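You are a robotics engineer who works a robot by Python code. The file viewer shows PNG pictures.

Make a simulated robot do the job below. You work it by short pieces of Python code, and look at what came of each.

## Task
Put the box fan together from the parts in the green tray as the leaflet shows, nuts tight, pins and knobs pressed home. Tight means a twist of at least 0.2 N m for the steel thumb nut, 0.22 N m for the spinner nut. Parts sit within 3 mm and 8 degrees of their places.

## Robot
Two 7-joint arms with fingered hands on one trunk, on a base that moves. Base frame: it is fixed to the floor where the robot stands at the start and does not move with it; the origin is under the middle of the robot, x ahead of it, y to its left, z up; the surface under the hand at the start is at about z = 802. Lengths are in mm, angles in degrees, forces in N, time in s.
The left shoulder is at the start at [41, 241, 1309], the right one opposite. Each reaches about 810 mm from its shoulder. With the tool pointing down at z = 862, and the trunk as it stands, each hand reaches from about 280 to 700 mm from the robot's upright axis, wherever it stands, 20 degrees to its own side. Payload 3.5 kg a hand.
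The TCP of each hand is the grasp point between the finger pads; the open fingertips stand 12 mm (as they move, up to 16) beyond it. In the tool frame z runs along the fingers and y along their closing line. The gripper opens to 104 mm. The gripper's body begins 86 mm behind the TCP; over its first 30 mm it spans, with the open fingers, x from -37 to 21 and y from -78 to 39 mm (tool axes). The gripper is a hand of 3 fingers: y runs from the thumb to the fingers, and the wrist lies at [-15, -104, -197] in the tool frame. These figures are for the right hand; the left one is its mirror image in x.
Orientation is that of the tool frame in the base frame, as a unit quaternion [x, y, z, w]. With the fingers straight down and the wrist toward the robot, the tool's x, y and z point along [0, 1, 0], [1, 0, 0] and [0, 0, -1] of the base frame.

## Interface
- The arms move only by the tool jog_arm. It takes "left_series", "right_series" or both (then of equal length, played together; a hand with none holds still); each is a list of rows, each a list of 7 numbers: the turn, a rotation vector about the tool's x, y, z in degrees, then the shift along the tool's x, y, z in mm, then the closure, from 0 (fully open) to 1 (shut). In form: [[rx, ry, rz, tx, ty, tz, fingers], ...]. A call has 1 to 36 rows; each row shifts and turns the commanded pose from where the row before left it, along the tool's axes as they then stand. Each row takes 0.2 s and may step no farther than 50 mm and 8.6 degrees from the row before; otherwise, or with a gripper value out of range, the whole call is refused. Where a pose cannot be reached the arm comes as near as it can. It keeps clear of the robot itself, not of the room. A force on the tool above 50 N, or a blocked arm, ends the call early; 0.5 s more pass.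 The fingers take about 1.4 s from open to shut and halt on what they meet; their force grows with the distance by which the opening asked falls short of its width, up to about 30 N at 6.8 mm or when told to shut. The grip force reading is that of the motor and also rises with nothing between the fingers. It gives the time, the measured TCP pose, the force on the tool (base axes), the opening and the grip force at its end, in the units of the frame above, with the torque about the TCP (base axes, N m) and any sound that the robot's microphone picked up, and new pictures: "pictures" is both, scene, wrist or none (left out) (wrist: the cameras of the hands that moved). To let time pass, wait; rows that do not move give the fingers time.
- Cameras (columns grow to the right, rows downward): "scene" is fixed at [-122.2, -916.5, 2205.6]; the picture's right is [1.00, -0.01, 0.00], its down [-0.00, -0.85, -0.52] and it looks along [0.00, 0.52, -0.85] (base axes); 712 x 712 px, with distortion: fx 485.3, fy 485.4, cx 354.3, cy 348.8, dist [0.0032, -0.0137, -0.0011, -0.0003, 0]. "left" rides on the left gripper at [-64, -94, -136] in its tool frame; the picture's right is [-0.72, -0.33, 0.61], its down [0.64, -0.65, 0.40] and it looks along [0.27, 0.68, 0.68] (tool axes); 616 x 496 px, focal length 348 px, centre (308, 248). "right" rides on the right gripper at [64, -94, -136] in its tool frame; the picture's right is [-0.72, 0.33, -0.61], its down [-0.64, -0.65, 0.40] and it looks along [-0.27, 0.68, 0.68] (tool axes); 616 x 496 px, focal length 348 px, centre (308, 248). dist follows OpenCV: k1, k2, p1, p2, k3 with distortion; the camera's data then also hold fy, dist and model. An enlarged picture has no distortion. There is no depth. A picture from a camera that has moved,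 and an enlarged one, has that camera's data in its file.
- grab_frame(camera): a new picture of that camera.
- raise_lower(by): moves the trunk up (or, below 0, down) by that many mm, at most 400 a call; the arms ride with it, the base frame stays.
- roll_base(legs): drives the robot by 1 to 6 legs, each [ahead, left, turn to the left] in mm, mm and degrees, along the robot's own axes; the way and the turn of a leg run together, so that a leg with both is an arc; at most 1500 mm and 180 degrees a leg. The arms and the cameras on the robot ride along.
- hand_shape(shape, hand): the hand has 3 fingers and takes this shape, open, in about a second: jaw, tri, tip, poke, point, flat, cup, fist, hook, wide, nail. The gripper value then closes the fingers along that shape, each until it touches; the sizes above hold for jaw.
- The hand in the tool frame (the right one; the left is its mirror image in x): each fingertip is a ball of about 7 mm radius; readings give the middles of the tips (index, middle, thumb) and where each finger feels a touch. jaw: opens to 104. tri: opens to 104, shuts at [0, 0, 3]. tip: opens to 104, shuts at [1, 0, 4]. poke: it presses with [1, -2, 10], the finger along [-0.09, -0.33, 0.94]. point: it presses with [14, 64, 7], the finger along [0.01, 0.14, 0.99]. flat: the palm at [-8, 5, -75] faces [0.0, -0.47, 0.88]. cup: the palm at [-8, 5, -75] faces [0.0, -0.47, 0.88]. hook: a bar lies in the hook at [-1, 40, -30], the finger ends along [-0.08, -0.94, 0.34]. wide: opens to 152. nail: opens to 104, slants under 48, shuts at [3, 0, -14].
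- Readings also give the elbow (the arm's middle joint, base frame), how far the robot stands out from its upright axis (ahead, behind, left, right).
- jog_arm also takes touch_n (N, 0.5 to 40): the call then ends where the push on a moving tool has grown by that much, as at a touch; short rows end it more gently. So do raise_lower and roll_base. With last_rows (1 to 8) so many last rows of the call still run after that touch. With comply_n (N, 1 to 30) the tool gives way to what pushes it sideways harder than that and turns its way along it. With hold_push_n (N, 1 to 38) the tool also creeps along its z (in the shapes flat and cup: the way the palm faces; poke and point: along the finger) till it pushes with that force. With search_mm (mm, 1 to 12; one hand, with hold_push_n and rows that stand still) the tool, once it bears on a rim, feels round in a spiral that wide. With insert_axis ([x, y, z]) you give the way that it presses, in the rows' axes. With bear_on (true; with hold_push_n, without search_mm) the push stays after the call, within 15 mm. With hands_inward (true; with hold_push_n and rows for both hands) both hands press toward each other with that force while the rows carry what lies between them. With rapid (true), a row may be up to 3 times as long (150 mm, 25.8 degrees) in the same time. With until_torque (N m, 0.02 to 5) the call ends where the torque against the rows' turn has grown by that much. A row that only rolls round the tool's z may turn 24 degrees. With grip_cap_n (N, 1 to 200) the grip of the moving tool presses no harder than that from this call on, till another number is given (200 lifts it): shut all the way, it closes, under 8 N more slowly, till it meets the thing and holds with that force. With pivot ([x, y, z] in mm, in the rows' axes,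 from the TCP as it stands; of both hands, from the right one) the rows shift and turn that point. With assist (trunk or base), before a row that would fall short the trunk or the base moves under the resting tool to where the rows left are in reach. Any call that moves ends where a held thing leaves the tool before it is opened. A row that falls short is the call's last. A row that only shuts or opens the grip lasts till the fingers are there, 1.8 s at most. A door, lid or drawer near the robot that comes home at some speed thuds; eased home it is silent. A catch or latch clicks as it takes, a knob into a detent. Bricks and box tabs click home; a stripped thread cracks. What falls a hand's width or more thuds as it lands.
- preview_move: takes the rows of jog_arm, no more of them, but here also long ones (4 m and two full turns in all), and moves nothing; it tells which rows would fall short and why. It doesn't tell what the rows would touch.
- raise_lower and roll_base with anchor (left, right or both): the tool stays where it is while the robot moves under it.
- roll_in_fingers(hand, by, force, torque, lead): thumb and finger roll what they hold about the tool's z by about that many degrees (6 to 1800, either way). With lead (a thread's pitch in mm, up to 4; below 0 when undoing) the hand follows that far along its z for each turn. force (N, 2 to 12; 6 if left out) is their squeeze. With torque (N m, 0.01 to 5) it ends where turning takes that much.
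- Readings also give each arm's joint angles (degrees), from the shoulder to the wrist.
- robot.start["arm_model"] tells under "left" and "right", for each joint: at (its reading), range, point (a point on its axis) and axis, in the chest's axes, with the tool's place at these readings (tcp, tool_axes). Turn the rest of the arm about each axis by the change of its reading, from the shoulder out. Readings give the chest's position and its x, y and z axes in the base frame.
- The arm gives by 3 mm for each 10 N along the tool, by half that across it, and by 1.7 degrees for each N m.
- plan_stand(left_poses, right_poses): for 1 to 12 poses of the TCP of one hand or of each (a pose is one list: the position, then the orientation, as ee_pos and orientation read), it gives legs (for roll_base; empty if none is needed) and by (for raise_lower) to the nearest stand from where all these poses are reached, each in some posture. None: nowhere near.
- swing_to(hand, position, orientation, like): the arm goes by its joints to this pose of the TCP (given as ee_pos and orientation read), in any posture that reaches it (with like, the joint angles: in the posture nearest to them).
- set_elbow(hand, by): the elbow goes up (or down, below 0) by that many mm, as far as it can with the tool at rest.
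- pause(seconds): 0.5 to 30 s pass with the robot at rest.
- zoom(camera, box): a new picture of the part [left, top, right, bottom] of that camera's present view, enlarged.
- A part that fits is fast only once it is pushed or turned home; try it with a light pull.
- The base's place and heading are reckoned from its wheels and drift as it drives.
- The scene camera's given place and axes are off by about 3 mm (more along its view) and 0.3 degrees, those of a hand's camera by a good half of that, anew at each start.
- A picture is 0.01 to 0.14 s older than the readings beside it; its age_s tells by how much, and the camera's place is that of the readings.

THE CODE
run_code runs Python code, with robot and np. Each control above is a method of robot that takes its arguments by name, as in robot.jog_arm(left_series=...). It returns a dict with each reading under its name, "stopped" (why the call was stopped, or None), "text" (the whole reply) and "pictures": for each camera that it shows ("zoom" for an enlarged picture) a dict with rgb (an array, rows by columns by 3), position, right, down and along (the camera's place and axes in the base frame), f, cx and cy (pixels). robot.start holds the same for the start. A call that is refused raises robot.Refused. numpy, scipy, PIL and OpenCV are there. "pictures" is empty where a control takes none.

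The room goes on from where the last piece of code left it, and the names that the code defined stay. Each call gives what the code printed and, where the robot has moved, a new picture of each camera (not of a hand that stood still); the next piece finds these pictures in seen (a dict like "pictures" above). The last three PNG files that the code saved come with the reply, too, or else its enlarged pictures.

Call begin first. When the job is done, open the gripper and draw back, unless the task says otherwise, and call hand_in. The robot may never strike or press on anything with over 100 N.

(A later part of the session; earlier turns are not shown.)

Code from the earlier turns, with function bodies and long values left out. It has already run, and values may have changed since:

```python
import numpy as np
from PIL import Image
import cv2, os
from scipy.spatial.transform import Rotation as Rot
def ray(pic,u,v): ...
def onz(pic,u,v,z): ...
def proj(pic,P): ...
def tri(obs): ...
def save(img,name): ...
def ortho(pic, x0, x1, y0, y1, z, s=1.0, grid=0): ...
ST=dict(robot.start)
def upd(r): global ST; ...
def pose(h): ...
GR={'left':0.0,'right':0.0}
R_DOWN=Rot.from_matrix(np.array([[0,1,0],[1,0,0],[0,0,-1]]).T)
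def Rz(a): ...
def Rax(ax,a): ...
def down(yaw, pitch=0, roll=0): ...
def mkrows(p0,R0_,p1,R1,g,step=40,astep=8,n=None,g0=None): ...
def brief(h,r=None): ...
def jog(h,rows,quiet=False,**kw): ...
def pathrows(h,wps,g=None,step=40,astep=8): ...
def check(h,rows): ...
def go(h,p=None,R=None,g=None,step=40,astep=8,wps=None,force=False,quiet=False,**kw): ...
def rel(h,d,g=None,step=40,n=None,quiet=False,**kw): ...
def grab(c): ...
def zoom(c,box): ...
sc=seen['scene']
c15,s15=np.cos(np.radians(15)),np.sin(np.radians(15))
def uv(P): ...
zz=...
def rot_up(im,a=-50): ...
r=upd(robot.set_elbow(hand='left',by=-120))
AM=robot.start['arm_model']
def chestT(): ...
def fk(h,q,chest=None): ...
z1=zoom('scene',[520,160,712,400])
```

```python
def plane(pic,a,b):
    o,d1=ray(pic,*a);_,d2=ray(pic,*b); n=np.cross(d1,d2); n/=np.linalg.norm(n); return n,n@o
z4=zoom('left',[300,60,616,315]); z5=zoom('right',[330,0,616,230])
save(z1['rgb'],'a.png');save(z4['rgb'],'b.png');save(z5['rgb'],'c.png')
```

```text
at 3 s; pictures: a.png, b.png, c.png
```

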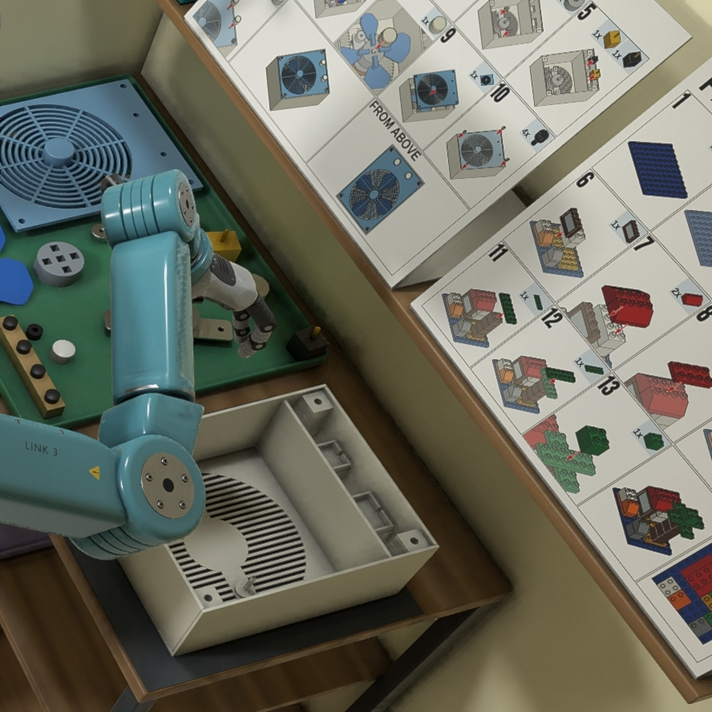

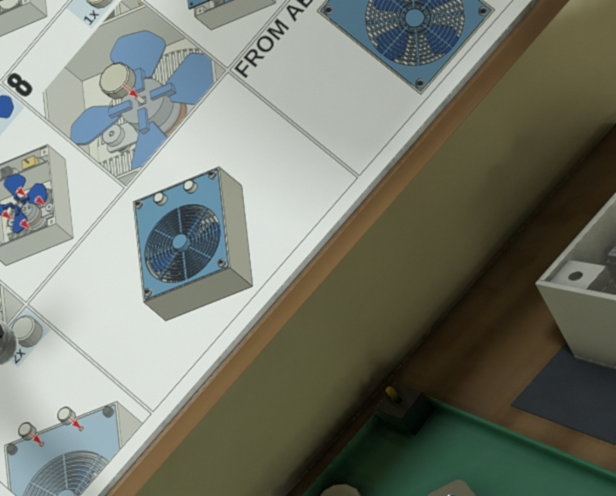

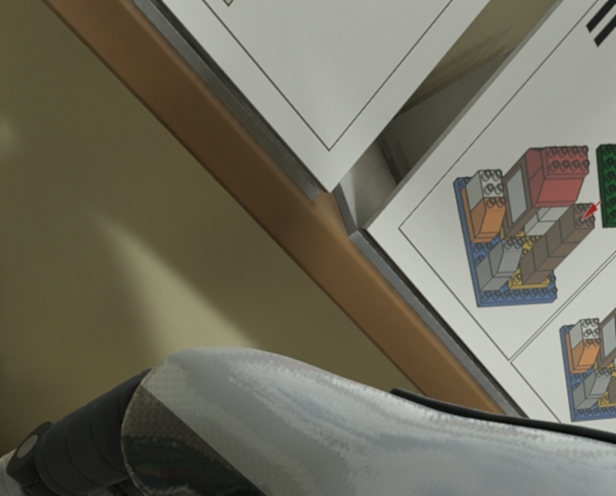

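```python
def line2(n1,c1,n2,c2):
    d=np.cross(n1,n2);d/=np.linalg.norm(d)
    P=np.linalg.solve(np.array([n1,n2,[0,1,0]]),[c1,c2,0]); return P,d
a=plane(z4,(137,495),(569,0)); b=plane(z5,(44,0),(420,391)); c=plane(z1,(160,9),(690,703))
for x,y in ((a,b),(b,c)):
    P,d=line2(*x,*y); print(P,uv(P),d,np.degrees(np.arctan2(-d[0],d[1])))
for px in [(512,591),(139,702),(57,545),(142,75)]:
    P=onz(z1,*px,802);print(px,P,uv(P))
```

```text
[ 648.67    0.   1123.97] [ 626.56 -167.89 1123.97] [ 0.28 -0.96 -0.  ] -163.86681504019245
[ 655.82    0.   1122.11] [ 633.48 -169.74 1122.11] [-0.29  0.96  0.  ] 16.845500830542356
(512, 591) [ 895.22 -111.2   802.  ] [ 835.94 -339.11  802.  ]
(139, 702) [ 447.15 -247.19  802.  ] [ 367.94 -354.5   802.  ]
(57, 545) [391.6 -47.5 802. ] [ 365.97 -147.24  802.  ]
(142, 75) [645.44 747.37 802.  ] [816.88 554.85 802.  ]
at 3 s; pictures: none, as the robot has not moved
```

```python
r=go('right',[410,-60,1080],None)
print(ST['right_elbow'],ST['stands out'])
r=upd(robot.roll_base(legs=[[125,-175,0],[0,0,16]])); print(r['text'])
```

```text
right t=3.9 p=[ 409.4  -59.3 1079.7] y=[1.0, 0.001, 0.001] z=[0.001, 0.001, -1.0] F=[-0.7, -0.3, -1.2] T=[0.03, 0.0, 0.01] w=103.7 gf=0.0
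  right joints allow a turn about the tool's z of: [280.0, -60.0]
  stops so far: 1
[313.7, -351.5, 1249.5] [485.0, 240.0, 557.0, 411.0]
time_s: 6.5
left_ee_pos: [420.1, 267.2, 1271.5]
left_orientation: [0.599, 0.787, 0.119, 0.085]
left_contact_force: [0.4, 0.2, -0.7]
left_wrist_torque: [-0.01, 0.08, 0.0]
left_grip_width: 103.6
left_grip_force: 0.0
left_shape: jaw
left_fingertips: [[-6.3, 57.5, 3.0], [10.8, 59.4, 3.6], [0.3, -58.5, 2.4]]
left_joint angles: [41.6, 51.0, 13.6, 137.6, 58.8, -113.2, 30.7]
left_elbow: [176.1, 332.0, 1182.4]
right_ee_pos: [537.3, -126.8, 1078.4]
right_orientation: [0.607, 0.794, 0.0, 0.0]
right_contact_force: [0.9, 0.3, -0.2]
right_wrist_torque: [0.02, 0.02, -0.01]
right_grip_width: 103.7
right_grip_force: 0.0
right_shape: jaw
right_fingertips: [[6.2, 57.8, 2.9], [-11.2, 58.9, 3.5], [0.1, -59.0, 1.9]]
right_joint angles: [80.5, 26.9, -84.5, 126.3, -136.7, 100.1, -87.2]
right_elbow: [526.8, -434.1, 1249.5]
trunk travel left (down, up): [-405.0, 349.0]
robot x, y, heading: [128.0, -180.7, 15.2]
stands out: [485.0, 240.0, 556.0, 410.0]
chest position: [149.6, -172.3, 1311.7]
chest axes: [[0.9634, 0.2616, -0.0592], [-0.262, 0.9651, 0.0002], [0.0572, 0.0153, 0.9982]]
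stops so far: 1
at 7 s; pictures: scene, right, left
```

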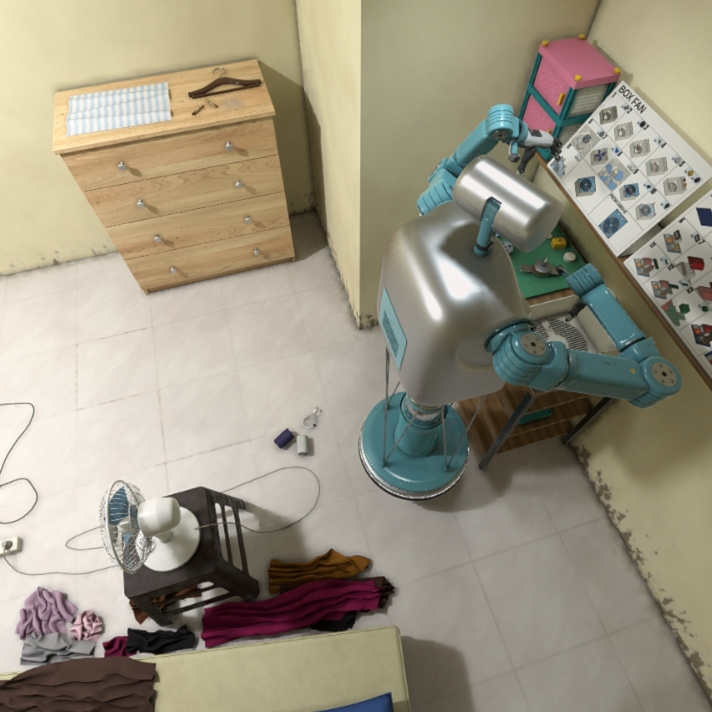

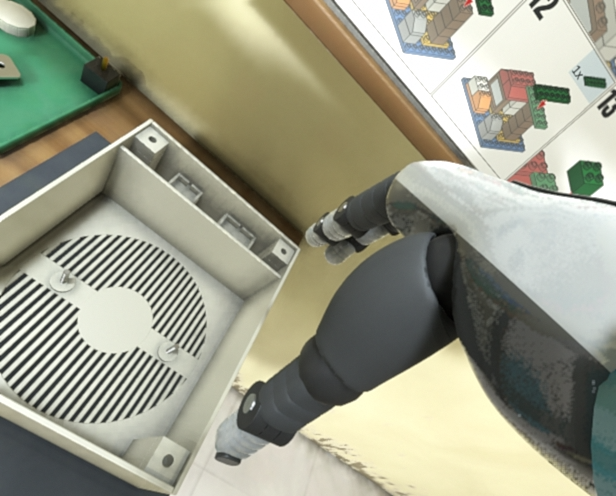

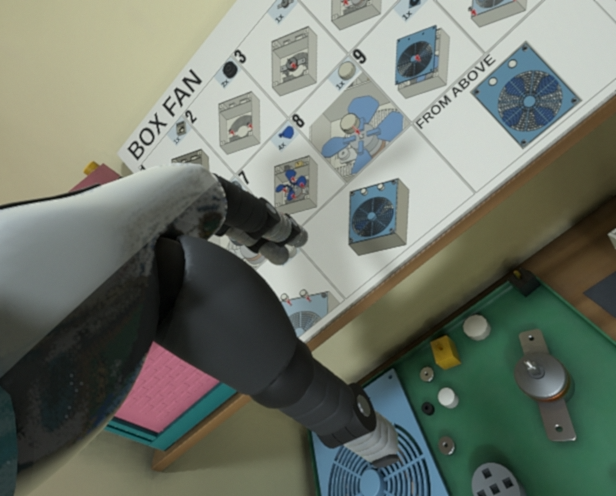

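```python
HD=16.0
RW=Rz(-HD)   # base -> work
def W(P): return RW.apply(np.array(P,float))
def toW(pic):
    if pic.get('W'): return pic
    q=dict(pic)
    for k in ('position','right','down','along'): q[k]=W(pic[k])
    q['W']=True; return q
def pose(h): return W(ST[h+'_ee_pos']), RW*Rot.from_quat(ST[h+'_orientation'])
def force(h): return W(ST[h+'_contact_force'])
def torque(h): return W(ST[h+'_wrist_torque'])
def chestT(): return W(ST['chest position']), RW*Rot.from_matrix(np.array(ST['chest axes'],float).T)
def grab(c):
    p=toW(robot.grab_frame(camera=c)['pictures'][c]); p['cam']=c
    if c!='scene': p['pose']=pose(c)
    return p
def zoom(c,box):
    p=toW(robot.zoom(camera=c,box=[int(round(b)) for b in box])['pictures']['zoom']); p['cam']=c
    if c!='scene': p['pose']=pose(c)
    return p
SZ={'scene':(712,712),'left':(616,496),'right':(616,496)}
def zat(c,P,k=6):
    b=grab(c); u,v=proj(b,P)[0]; w,h=SZ[c]; bw,bh=w/k,h/k
    l=min(max(u-bw/2,0),w-bw); t=min(max(v-bh/2,0),h-bh)
    return zoom(c,[l,t,l+bw,t+bh])
def ypr(R):
    M=(R*R_DOWN.inv()); e=M.as_euler('ZYX',degrees=True); return np.array([e[0],-e[1],e[2]])
SKIP=set(robot.start)|{'stops so far'}
def brief(h,r=None):
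    p,R=pose(h)
    s=f"{h} t={ST['time_s']} p={p} ypr={ypr(R)} F={force(h).round(1)} T={torque(h).round(2)} w={ST[h+'_grip_width']} gf={ST[h+'_grip_force']} elb={W(ST[h+'_elbow']).round(0)}"
    if r is not None and r.get('stopped'): s+='\n  STOPPED: '+str(r['stopped'])
    if r is not None:
        for k in r:
            if k not in SKIP and 'joints allow' not in k and k!=r.get('stopped'): s+=f'\n  {k}: {r[k]}'
    print(s)
def swing(h,p,R,like=None):
    kw={} if like is None else {'like':[float(x) for x in like]}
    r=upd(robot.swing_to(hand=h,position=[float(x) for x in RW.inv().apply(p)],orientation=[float(x) for x in (RW.inv()*R).as_quat()],**kw)); brief(h,r); return r
def shape(h,s):
    r=upd(robot.hand_shape(shape=s,hand=h)); GR[h]=0.0; brief(h,r); print(ST[h+'_fingertips']); return r
brief('left');brief('right')
h1=zoom('right',[0,100,320,496]); 
h2=zoom('right',[0,220,220,397]);h3=zoom('right',[110,110,310,290])
```

```text
left t=6.5 p=[ 477.48  141.05 1271.5 ] ypr=[-0.63 16.81  0.53] F=[ 0.4  0.1 -0.7] T=[0.01 0.08 0.  ] w=103.6 gf=0.0 elb=[ 261.  271. 1182.]
right t=6.5 p=[ 481.54 -269.99 1078.4 ] ypr=[-0.79 -0.    0.  ] F=[ 0.9  0.  -0.2] T=[ 0.02  0.01 -0.01] w=103.7 gf=0.0 elb=[ 387. -562. 1250.]
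at 7 s; pictures: 037_zoom.png, 038_zoom.png, 039_zoom.png
```

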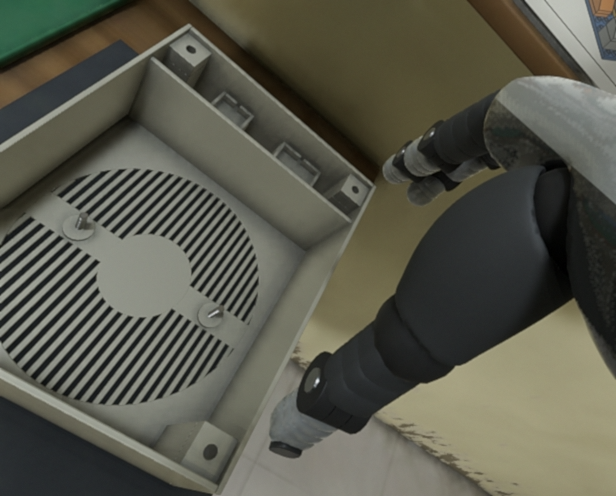

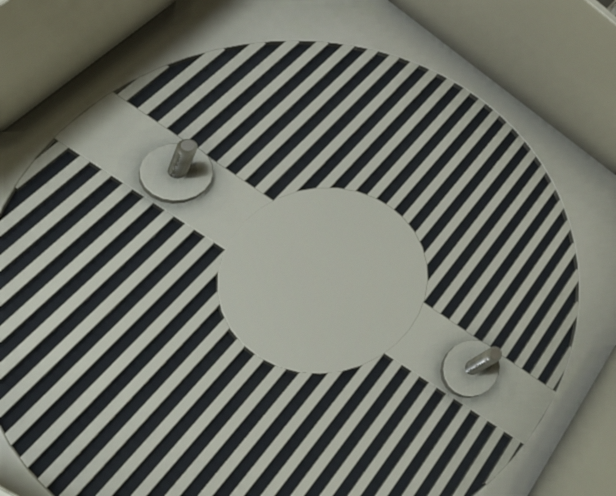

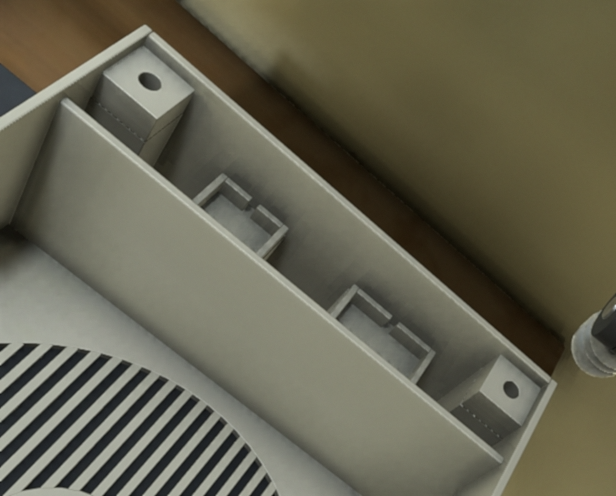

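```python
r=upd(robot.raise_lower(by=-170,anchor='right')); brief('left',r);brief('right'); print(chestT()[0],ST['chest axes'],ST['stands out'])
```

```text
left t=9.8 p=[ 478.12  141.49 1100.8 ] ypr=[-0.63 16.81  0.53] F=[-0.5  0.3  0.9] T=[-0.   -0.01  0.02] w=103.6 gf=0.0 elb=[ 231.  319. 1046.]
right t=9.8 p=[ 482.63 -269.05 1079.5 ] ypr=[-0.79 -0.    0.  ] F=[-0.2  0.6 -0.3] T=[0.   0.   0.02] w=103.7 gf=0.0 elb=[ 441. -539. 1187.]
[ 139.94 -207.09 1140.1 ] [[0.9483, 0.2579, -0.1852], [-0.2624, 0.965, 0.0], [0.1787, 0.0486, 0.9827]] [485.0, 240.0, 599.0, 398.0]
at 10 s; pictures: scene, left
```

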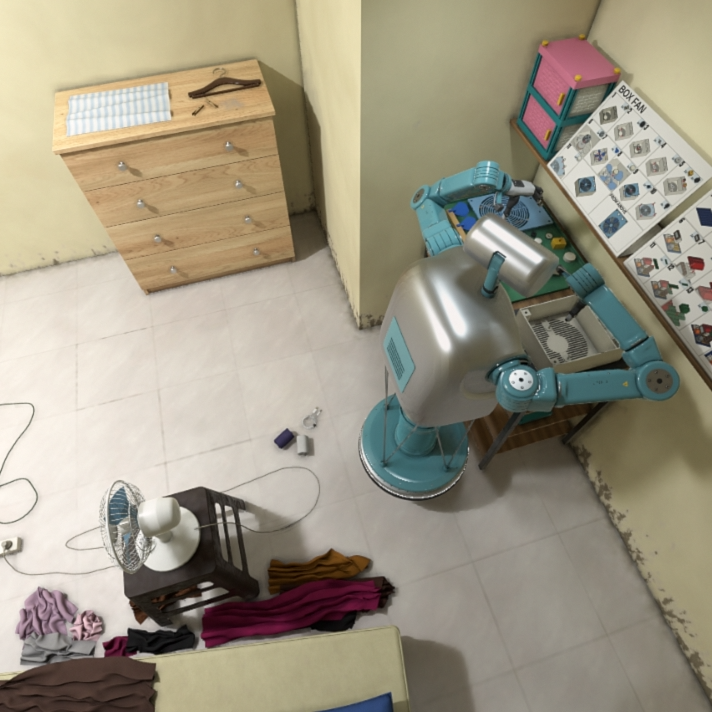

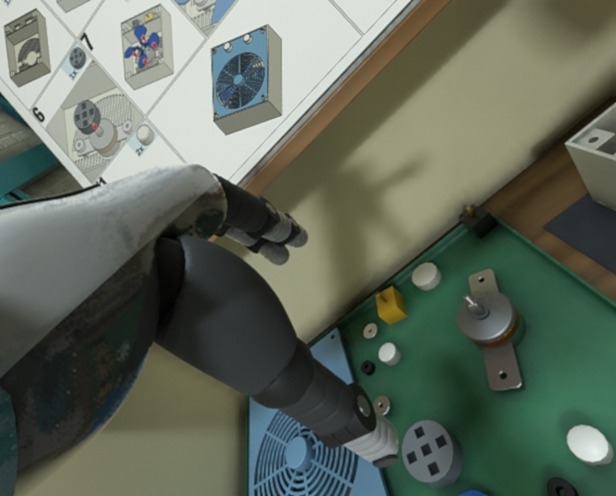

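```python
def ik(h,p,R,q0,it=30):
    q=np.array(q0,float); rg=np.array(AM[h]['range']); Rm=R.as_matrix()
    for _ in range(it):
        t,Rt,pts,ax=fk(h,q)
        e=np.r_[p-t,200*Rot.from_matrix(Rm@Rt.T).as_rotvec()]
        if np.linalg.norm(e)<0.3: break
        J=np.vstack([np.cross(ax,t-pts).T,200*ax.T])
        w=np.ones(7)
        for k in range(3):
            dq=np.degrees(w*((J*w).T@np.linalg.solve((J*w)@(J*w).T+100*np.eye(6),e)))
            bad=((q+dq>rg[:,1]-1)&(dq>0))|((q+dq<rg[:,0]+1)&(dq<0))
            if not bad.any(): break
            w[bad]=0
        m=np.abs(dq).max()
        if m>10: dq*=10/m
        q=np.clip(q+dq,rg[:,0],rg[:,1])
    return q,np.linalg.norm(e)
def spheres(h,q):
    t,Rt,pts,ax=fk(h,q); sx=1 if h=='right' else -1
    S=[('elbow',pts[3],72),('wrist',pts[5],62),('flange',pts[6],48)]
    for a in (.25,.5,.75): S.append(('fore',pts[3]*(1-a)+pts[5]*a,58))
    S.append(('upper',(pts[1]+pts[3])/2,65))
    S.append(('cam',t+Rt@np.array([64*sx,-94,-136]),28))
    S.append(('body',t+Rt@np.array([-8*sx,-25,-115]),45))
    S.append(('knuck',t+Rt@np.array([-2*sx,25,-75]),25))
    return S
BOXES={'shelf':([627,-1200,1123],[900,600,1700]),'wall':([-100,563,0],[900,900,2500]),'back':([835,-2000,0],[1200,900,2500]),
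       'table':([365,-356,0],[840,560,850]),'housing':([410,-312,800],[700,-78,900])}
def boxd(P,b):
    lo,hi=np.array(b[0]),np.array(b[1]); d=np.maximum(lo-P,P-hi)
    return np.linalg.norm(np.maximum(d,0))+min(d.max(),0)
def clear(h,q):
    out=[]
    for n,P,r in spheres(h,q):
        for bn,b in BOXES.items():
            if bn=='housing' and n in('knuck','body'): continue
            out.append((round(boxd(P,b)-r),n,bn))
    return sorted(out)
def sim(h,rows,verbose=False):
    p,R=pose(h); q=np.array(ST[h+'_joint angles']); worst=(999,); emax=0
    for i,row in enumerate(rows):
        p=p+R.apply(row[3:6]); R=R*Rot.from_rotvec(np.radians(row[:3]))
        q,e=ik(h,p,R,q); emax=max(emax,e); c=clear(h,q)[0]
        if c[0]<worst[0]: worst=c+(i,)
    if verbose: print('sim',worst,'err',round(emax,1),'q',q.round(0),'elbow',fk(h,q)[2][3].round(0))
    return worst,emax,q
def check(h,rows,margin=12):
    ok=True
    if len(rows)<=36:
        t=robot.preview_move(**{h+'_series':rows})['text']
        ok=t.startswith('every row is in reach')
        if not ok: print('PREVIEW:',t)
    w,e,q=sim(h,rows)
    if w[0]<margin: print('CLEARANCE',w,q.round(0)); ok=False
    elif w[0]<35: print('near',w)
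    return ok
print(clear('left',ST['left_joint angles'])[:3],clear('right',ST['right_joint angles'])[:3])
r=go('left',[520,230,990],down(0))
print(ST['left_joint angles'],r['text'].split('\n')[-6:])
V=[grab('left')]
save(ortho(V[0],380,820,-60,560,806,1.6,50),'a.png')
```

```text
[(122, 'knuck', 'shelf'), (162, 'body', 'shelf'), (167, 'elbow', 'table')] [(96, 'knuck', 'shelf'), (115, 'elbow', 'shelf'), (126, 'body', 'shelf')]
left t=11.6 p=[520.27 228.97 988.9 ] ypr=[ 0.17 -0.34 -0.11] F=[ 0.9 -0.6 -0.4] T=[-0.02  0.01 -0.01] w=103.6 gf=0.0 elb=[ 209.  307. 1013.]
[16.7, 63.0, 25.3, 121.9, 65.7, -95.4, 18.7] ['trunk travel left (down, up): [-235.0, 519.0]', 'robot x, y, heading: [127.9, -180.6, 15.2]', 'stands out: [516.0, 240.0, 586.0, 397.0]', 'chest position: [193.7, -159.1, 1139.1]', 'chest axes: [[0.9479, 0.2578, -0.1873], [-0.2624, 0.965, 0.0], [0.1807, 0.0491, 0.9823]]', 'stops so far: 1']
at 12 s; pictures: scene, left, a.png
```

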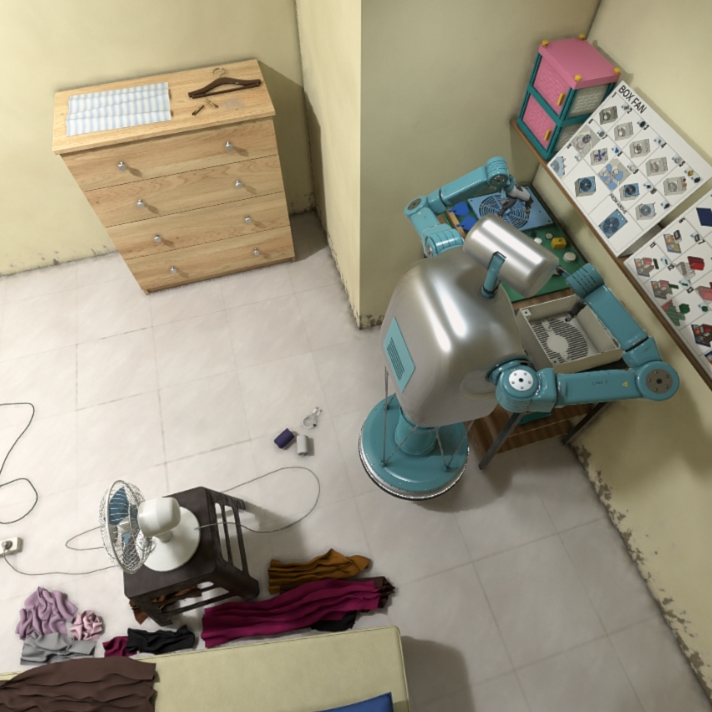

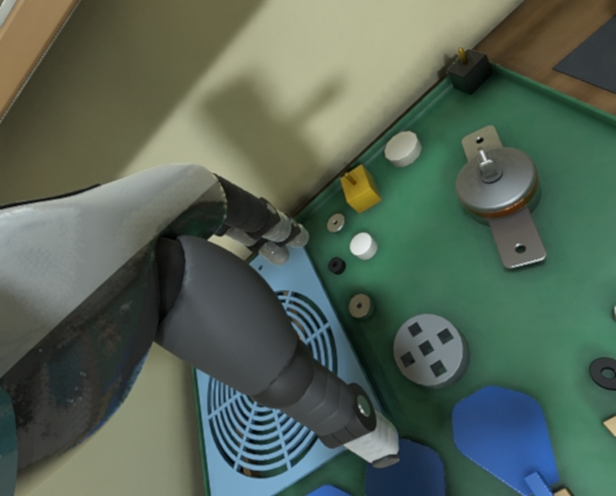

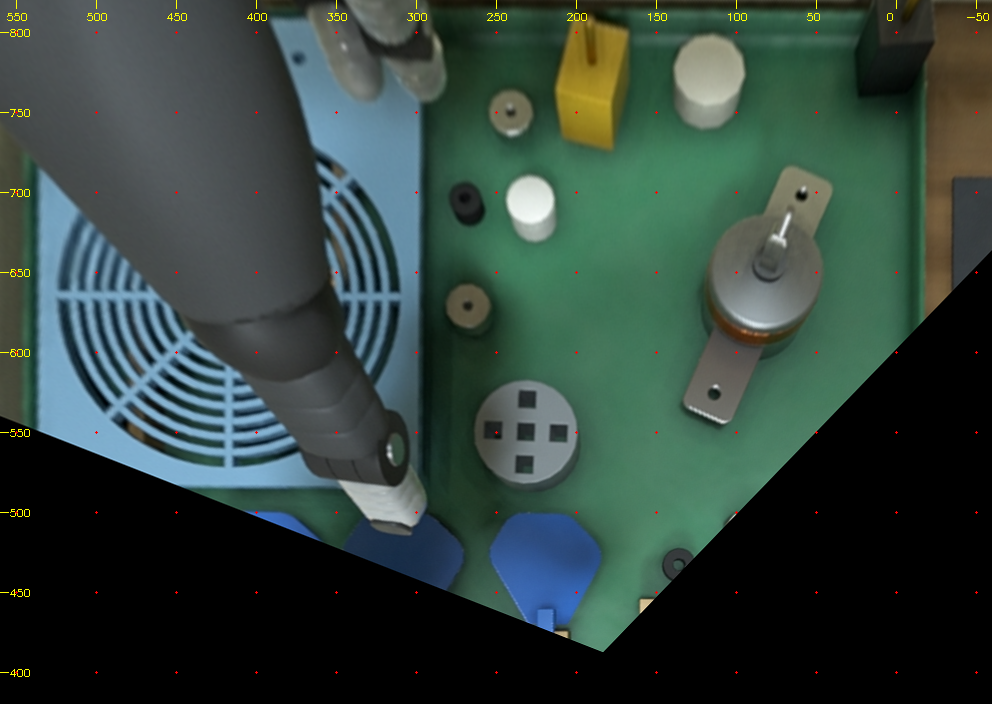

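```python
a=zat('left',[550,231,806],5);b=zat('left',[750,190,806],6);c=zat('left',[790,0,806],6);d=zat('left',[700,250,806],5)
e=zat('left',[650,82,806],3); f=zat('left',[770,117,806],6)
save(np.hstack([a['rgb'],d['rgb']]),'a.png');save(np.hstack([b['rgb'],c['rgb']]),'b.png');save(np.hstack([e['rgb'],f['rgb']]),'c.png')
```

```text
at 12 s; pictures: a.png, b.png, c.png
```

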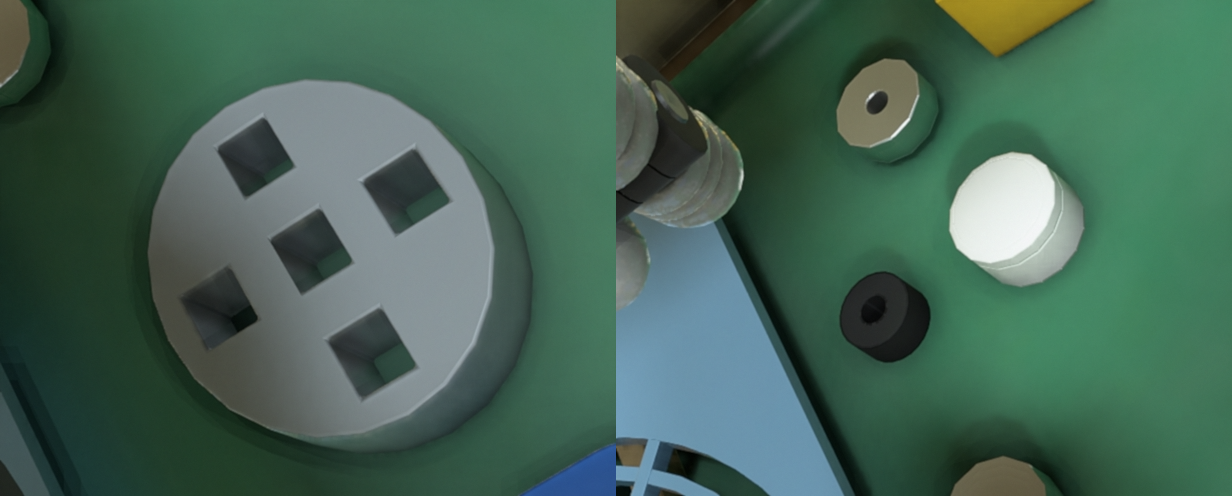

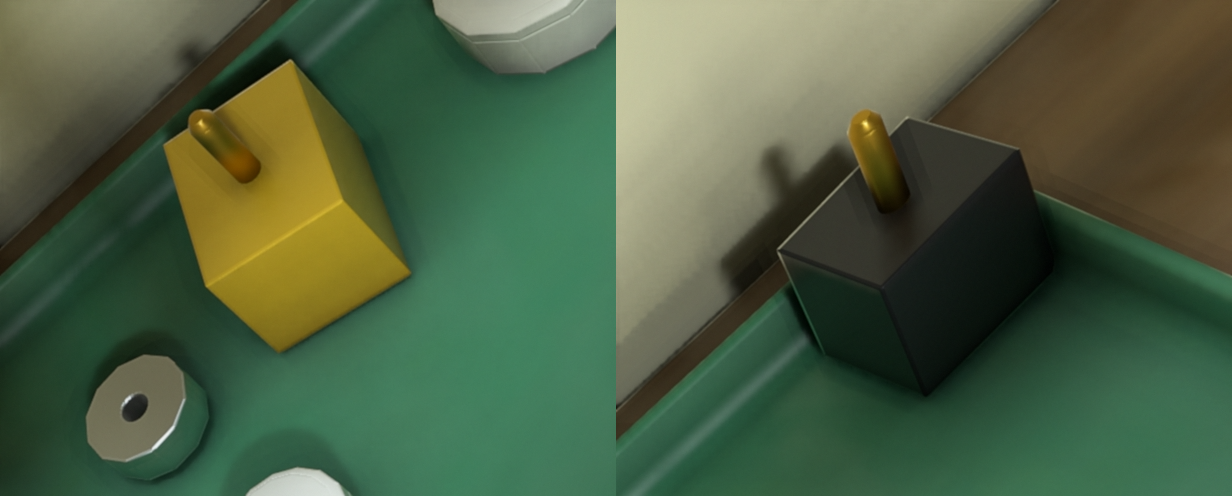

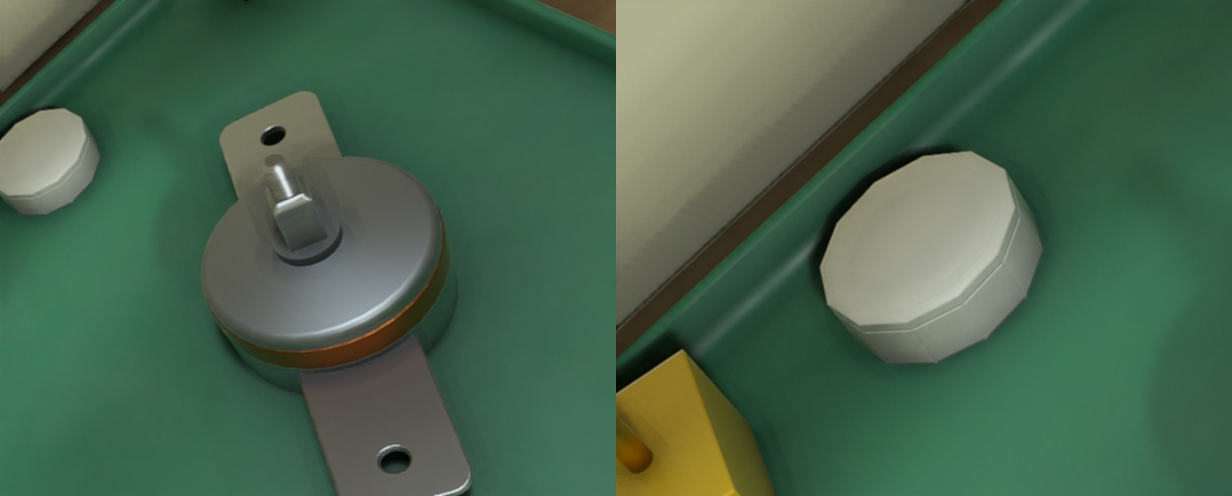

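```python
OFFS=1
TG={'hub':([542,228,825],4),'motor':([635,85,825],2.6),'nut2':([621,264,818],6),'nut1':([740,238,818],6),'grom1':([686,266,816],6),'knob1':([682,224,822],6),
    'grom2':([465,136,816],6),'knob2':([480,95,822],6),'yel':([745,188,835],5),'blk':([770,12,835],6),'spin':([757,120,820],6)}
def visible(c,P,b=None,m=25):
    b=b or grab(c); 
    if (np.array(P)-b['position'])@b['along']<30: return False
    u,v=proj(b,P)[0]; return m<u<616-m and m<v<496-m
def survey(c,T):
    b=grab(c); out={'base':b}
    for k,(P,zf) in T.items():
        if visible(c,P,b):
            u,v=proj(b,P)[0]; bw,bh=616/zf,496/zf
            l=min(max(u-bw/2,0),616-bw); t=min(max(v-bh/2,0),496-bh)
            out[k]=zoom(c,[l,t,l+bw,t+bh])
    return out
SV=[survey('left',TG)]
for p,R in [([560,300,960],down(0)),([540,250,960],down(35,-8)),([560,290,950],down(60,-5))]:
    go('left',p,R); SV.append(survey('left',TG)); print(list(SV[-1]))
save(np.hstack([s['base']['rgb'] for s in SV[1:]]),'a.png')
```

```text
left t=12.7 p=[562.42 299.06 961.4 ] ypr=[-0.47 -0.07  0.09] F=[0.1 0.8 0.3] T=[0.05 0.03 0.  ] w=103.9 gf=0.0 elb=[ 213.  306. 1016.]
['base', 'hub', 'nut2', 'nut1', 'grom1', 'knob1', 'yel', 'spin']
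left t=14.1 p=[539.   251.47 958.5 ] ypr=[35.5  -7.69  0.11] F=[0.5 0.9 0.1] T=[-0.01 -0.01  0.01] w=103.9 gf=0.1 elb=[ 239.  311. 1036.]
['base', 'hub', 'nut2', 'nut1', 'grom1', 'knob1', 'yel', 'spin']
near (32, 'cam', 'shelf', 3)
left t=15.3 p=[558.98 289.23 949.5 ] ypr=[59.97 -5.45  0.14] F=[-0.9 -1.  -0.1] T=[-0.02 -0.03  0.02] w=103.9 gf=0.0 elb=[ 260.  305. 1048.]
['base', 'hub', 'nut2', 'nut1', 'grom1', 'knob1']
at 15 s; pictures: scene, left, a.png
```

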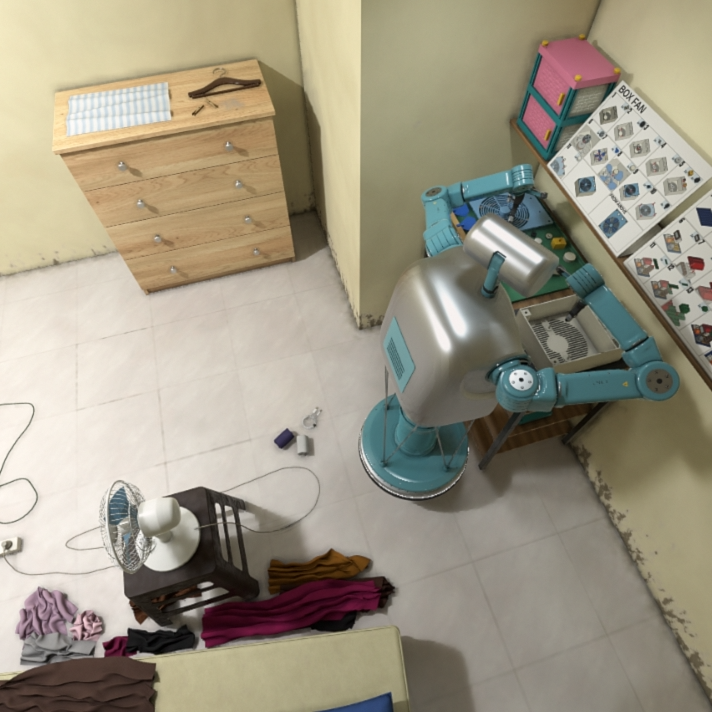

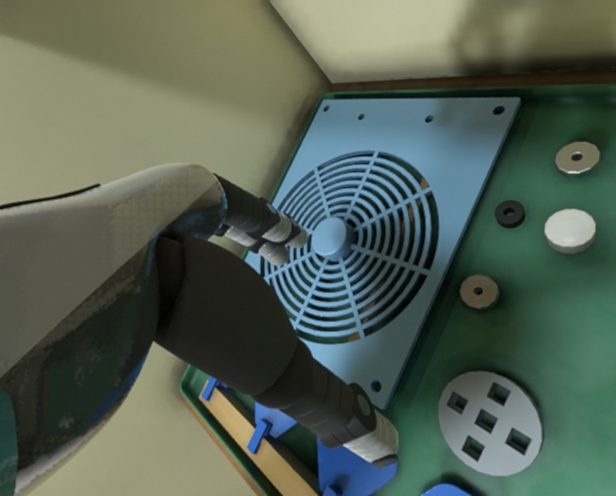

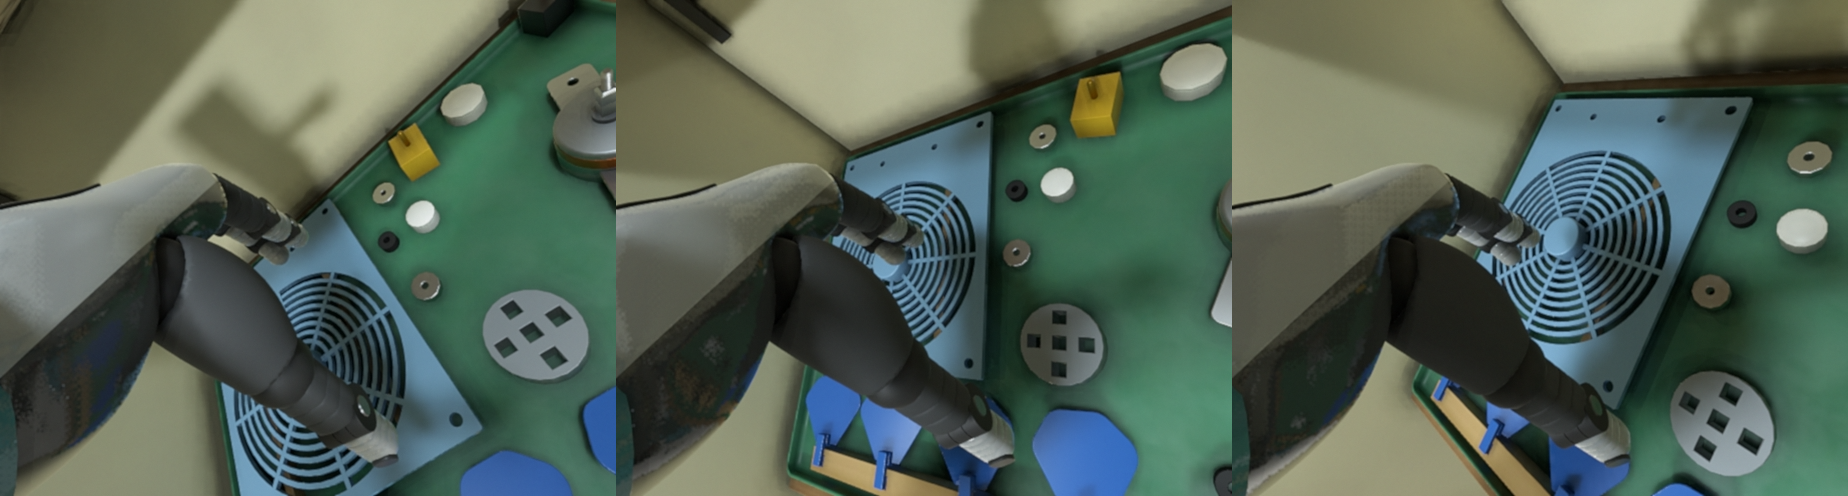

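```python
for p,R in [([560,150,930],down(30,0)),([580,200,920],down(0,0)),([600,190,930],down(-35,0)),([520,120,950],down(-10,-12)),([470,170,930],down(0,-15))]:
    go('left',p,R); SV.append(survey('left',TG)); print(list(SV[-1]))
save(np.vstack([np.hstack([s['base']['rgb'] for s in SV[4:7]]),np.hstack([s['base']['rgb'] for s in SV[6:9]])]),'a.png')
```

```text
left t=16.6 p=[560.33 150.27 931.1 ] ypr=[29.69  0.11  0.04] F=[0.  0.8 0. ] T=[-0.03  0.01  0.  ] w=103.9 gf=0.0 elb=[ 277.  295. 1025.]
['base', 'hub', 'motor', 'nut2', 'nut1', 'grom1', 'knob1', 'yel', 'blk', 'spin']
left t=17.9 p=[578.18 200.19 919.8 ] ypr=[ 0.1  -0.11 -0.23] F=[ 0.1 -0.8 -0.3] T=[-0.02  0.01  0.  ] w=103.9 gf=0.0 elb=[ 220.  324. 1077.]
['base', 'hub', 'motor', 'nut2', 'nut1', 'grom1', 'knob1', 'yel', 'blk', 'spin']
left t=19.9 p=[601.59 190.04 928.7 ] ypr=[-34.96   0.32   0.05] F=[ 0.8 -0.   0.1] T=[-0.03 -0.03 -0.01] w=103.9 gf=0.2 elb=[ 260.  308. 1051.]
['base', 'hub', 'motor', 'nut2', 'nut1', 'grom1', 'knob1', 'yel', 'blk', 'spin']
left t=21.1 p=[520.18 120.9  949.2 ] ypr=[ -9.72 -11.94   0.09] F=[-0.2  0.1 -0.5] T=[0.02 0.   0.  ] w=103.9 gf=0.2 elb=[ 260.  312. 1061.]
['base', 'hub', 'motor', 'nut2', 'nut1', 'grom1', 'knob1', 'grom2', 'knob2', 'yel', 'blk', 'spin']
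left t=22.2 p=[469.85 171.43 930.7 ] ypr=[ -0.31 -15.15   0.2 ] F=[-0.1  0.2 -0.2] T=[ 0.03 -0.03  0.01] w=103.9 gf=0.0 elb=[ 186.  333. 1170.]
['base', 'hub', 'motor', 'nut2', 'nut1', 'grom1', 'knob1', 'grom2', 'knob2', 'yel', 'spin']
at 22 s; pictures: scene, left, a.png
```

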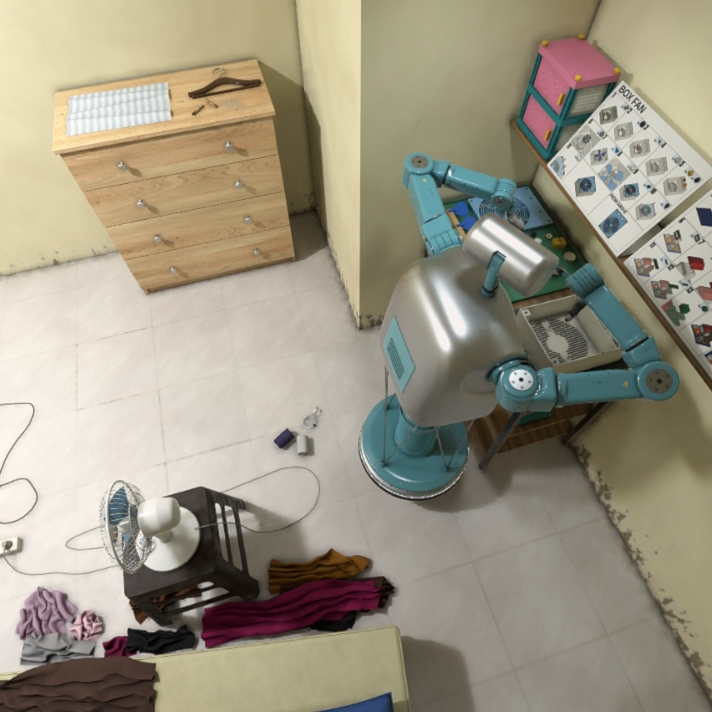

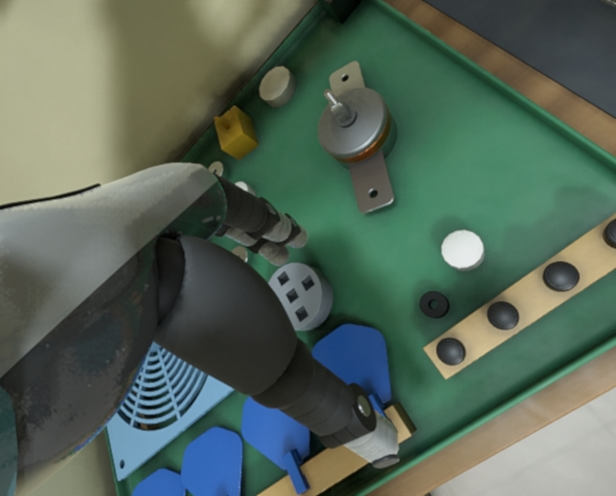

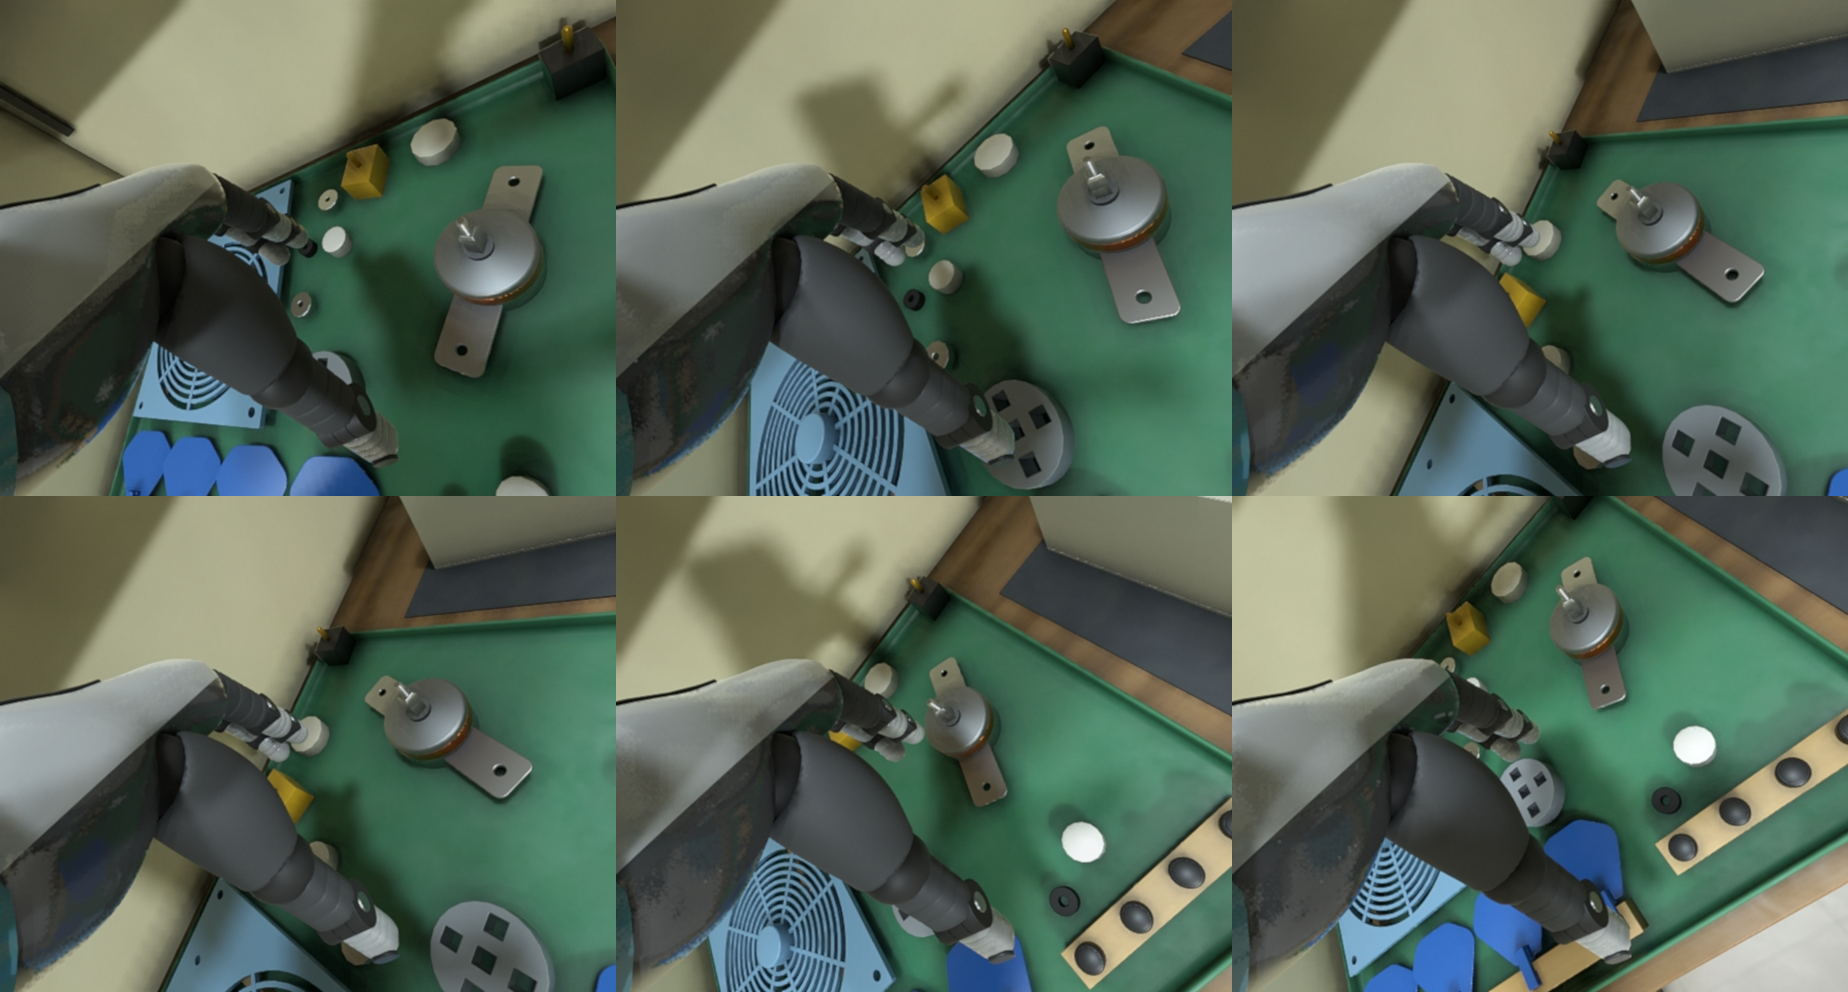

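```python
from scipy.optimize import least_squares
from scipy import ndimage as ndi
CAL={'left':np.zeros(6),'right':np.zeros(6),'scene':np.zeros(6)}
def cor(pic,c=None):
    c=CAL[pic['cam']] if c is None else c
    M=np.array([pic['right'],pic['down'],pic['along']]).T
    U,_,Vt=np.linalg.svd(M); M=U@Vt
    M2=M@Rot.from_rotvec(np.radians(c[3:6])).as_matrix()
    q=dict(pic); q['position']=pic['position']+M@c[:3]; q['right'],q['down'],q['along']=M2.T; return q
def patch(pic,P,half=15,s=6):
    return ortho(pic,P[0]-half,P[0]+half,P[1]-half,P[1]+half,P[2],s)
def circ(c,r,n=40,a0=0,a1=360):
    a=np.radians(np.linspace(a0,a1,n,endpoint=(a1-a0)<360)); 
    return np.stack([c[0]+r*np.cos(a),c[1]+r*np.sin(a),np.full(n,c[2])],1), np.stack([-np.sin(a),np.cos(a),0*a],1)
def seg(A,B,n=8,m=.12):
    A=np.array(A,float);B=np.array(B,float);t=np.linspace(m,1-m,n)[:,None]
    return A+(B-A)*t, np.tile((B-A)/np.linalg.norm(B-A),(n,1))
def cat(L): return np.vstack([l[0] for l in L]),np.vstack([l[1] for l in L])
def rect(c,a,b,yaw,n=8):
    R=Rz(yaw); P=[np.array(c)+R.apply([sx*a/2,sy*b/2,0]) for sx,sy in((1,1),(-1,1),(-1,-1),(1,-1))]
    return cat([seg(P[i],P[(i+1)%4],n) for i in range(4)])
def findedges(pic,P,T,rng):
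    # rng in mm ; returns edge px, normal, strength
    p=proj(pic,P); t=proj(pic,P+0.2*T)-p; t/=np.linalg.norm(t,axis=1)[:,None]+1e-9; n=np.stack([-t[:,1],t[:,0]],1)
    sc=pic['f']/np.mean((P-pic['position'])@pic['along']); k=max(3,int(rng*sc))
    if '_g' not in pic: pic['_g']=cv2.GaussianBlur(np.sqrt(pic['rgb'].astype(np.float32))*16,(0,0),1.0)
    s=np.arange(-k-1,k+1.01,0.5); prof=0
    for o in (-2,0,2):
        X=(p[:,0:1]+o*t[:,0:1]+n[:,0:1]*s-0.5).astype(np.float32);Y=(p[:,1:2]+o*t[:,1:2]+n[:,1:2]*s-0.5).astype(np.float32)
        prof=prof+cv2.remap(pic['_g'],X,Y,cv2.INTER_LINEAR,borderMode=cv2.BORDER_REPLICATE)/3
    g=np.linalg.norm(prof[:,2:]-prof[:,:-2],axis=2); s=s[1:-1]
    i=np.argmax(g*np.exp(-.5*(s/(k*0.9))**2),1); i=np.clip(i,1,len(s)-2); j=np.arange(len(p))
    a,b,c=g[j,i-1],g[j,i],g[j,i+1]; d=np.clip(0.5*(a-c)/np.minimum(a-2*b+c,-1e-6),-1,1)
    H,Wd=pic['rgb'].shape[:2]; ok=(p[:,0]>3)&(p[:,0]<Wd-3)&(p[:,1]>3)&(p[:,1]<H-3)
    return p+n*(s[i]+0.5*d)[:,None],n,b*ok,sc
def fit(model,x0,pics,free=None,rngs=(2,1.2,.7,.4),prior=None):
    x=np.array(x0,float); free=list(range(len(x))) if free is None else list(free)
    for rng in rngs:
        P,T=model(x); E=[findedges(p,P,T,rng) for p in pics]
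        def res(y):
            xx=x.copy();xx[free]=y;P,_=model(xx)
            r=[np.sum((proj(p,P)-e[0])*e[1],1)/e[3]*np.clip(e[2]/6,0,1) for p,e in zip(pics,E)]
            return np.concatenate(r+[0.003*(y-np.array(x0,float)[free])])
        o=least_squares(res,x[free],loss='cauchy',f_scale=rng/5); x[free]=o.x
    return x,float(np.median(np.abs(o.fun)))
def over(pic,PT,col=(255,0,0),r=1,img=None):
    im=pic['rgb'].copy() if img is None else img
    P=PT[0] if isinstance(PT,tuple) else np.atleast_2d(PT)
    for u,v in proj(pic,P):
        if abs(u)<5000 and abs(v)<5000: cv2.circle(im,(int((u-.5)*16),int((v-.5)*16)),int(r*16),col,-1,cv2.LINE_AA,4)
    return im
def crop(pic,im,P,half,out=240):
    u,v=proj(pic,P)[0]; sc=pic['f']/((np.array(P)-pic['position'])@pic['along']); h=half*sc; k=out/(2*h)
    return cv2.warpAffine(im,np.array([[k,0,-(u-.5-h)*k],[0,k,-(v-.5-h)*k]]),(out,out),flags=cv2.INTER_CUBIC)
def sheet(L,n=6):
    L=list(L); 
    while len(L)%n and len(L)>n: L.append(np.zeros_like(L[0]))
    return np.vstack([np.hstack(L[i:i+n]) for i in range(0,len(L),n)])
FE={'hub':('hub',[542,228,825],32),'nut2':('nut2',[621,264,818],18),'nut1':('nut1',[740,238,818],18),'m1':('motor',[570,112,818],12),'m2':('motor',[688,56,818],12),'grom2':('grom2',[465,136,816],14)}
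rows=[]
for k,(n,P,hf) in FE.items():
    rows.append(np.hstack([patch(s[n],P,hf,80/hf) [:160,:160] if n in s else np.zeros((160,160,3),np.uint8) for s in SV]))
save(np.vstack(rows),'a.png')
```

```text
at 22 s; pictures: a.png
```

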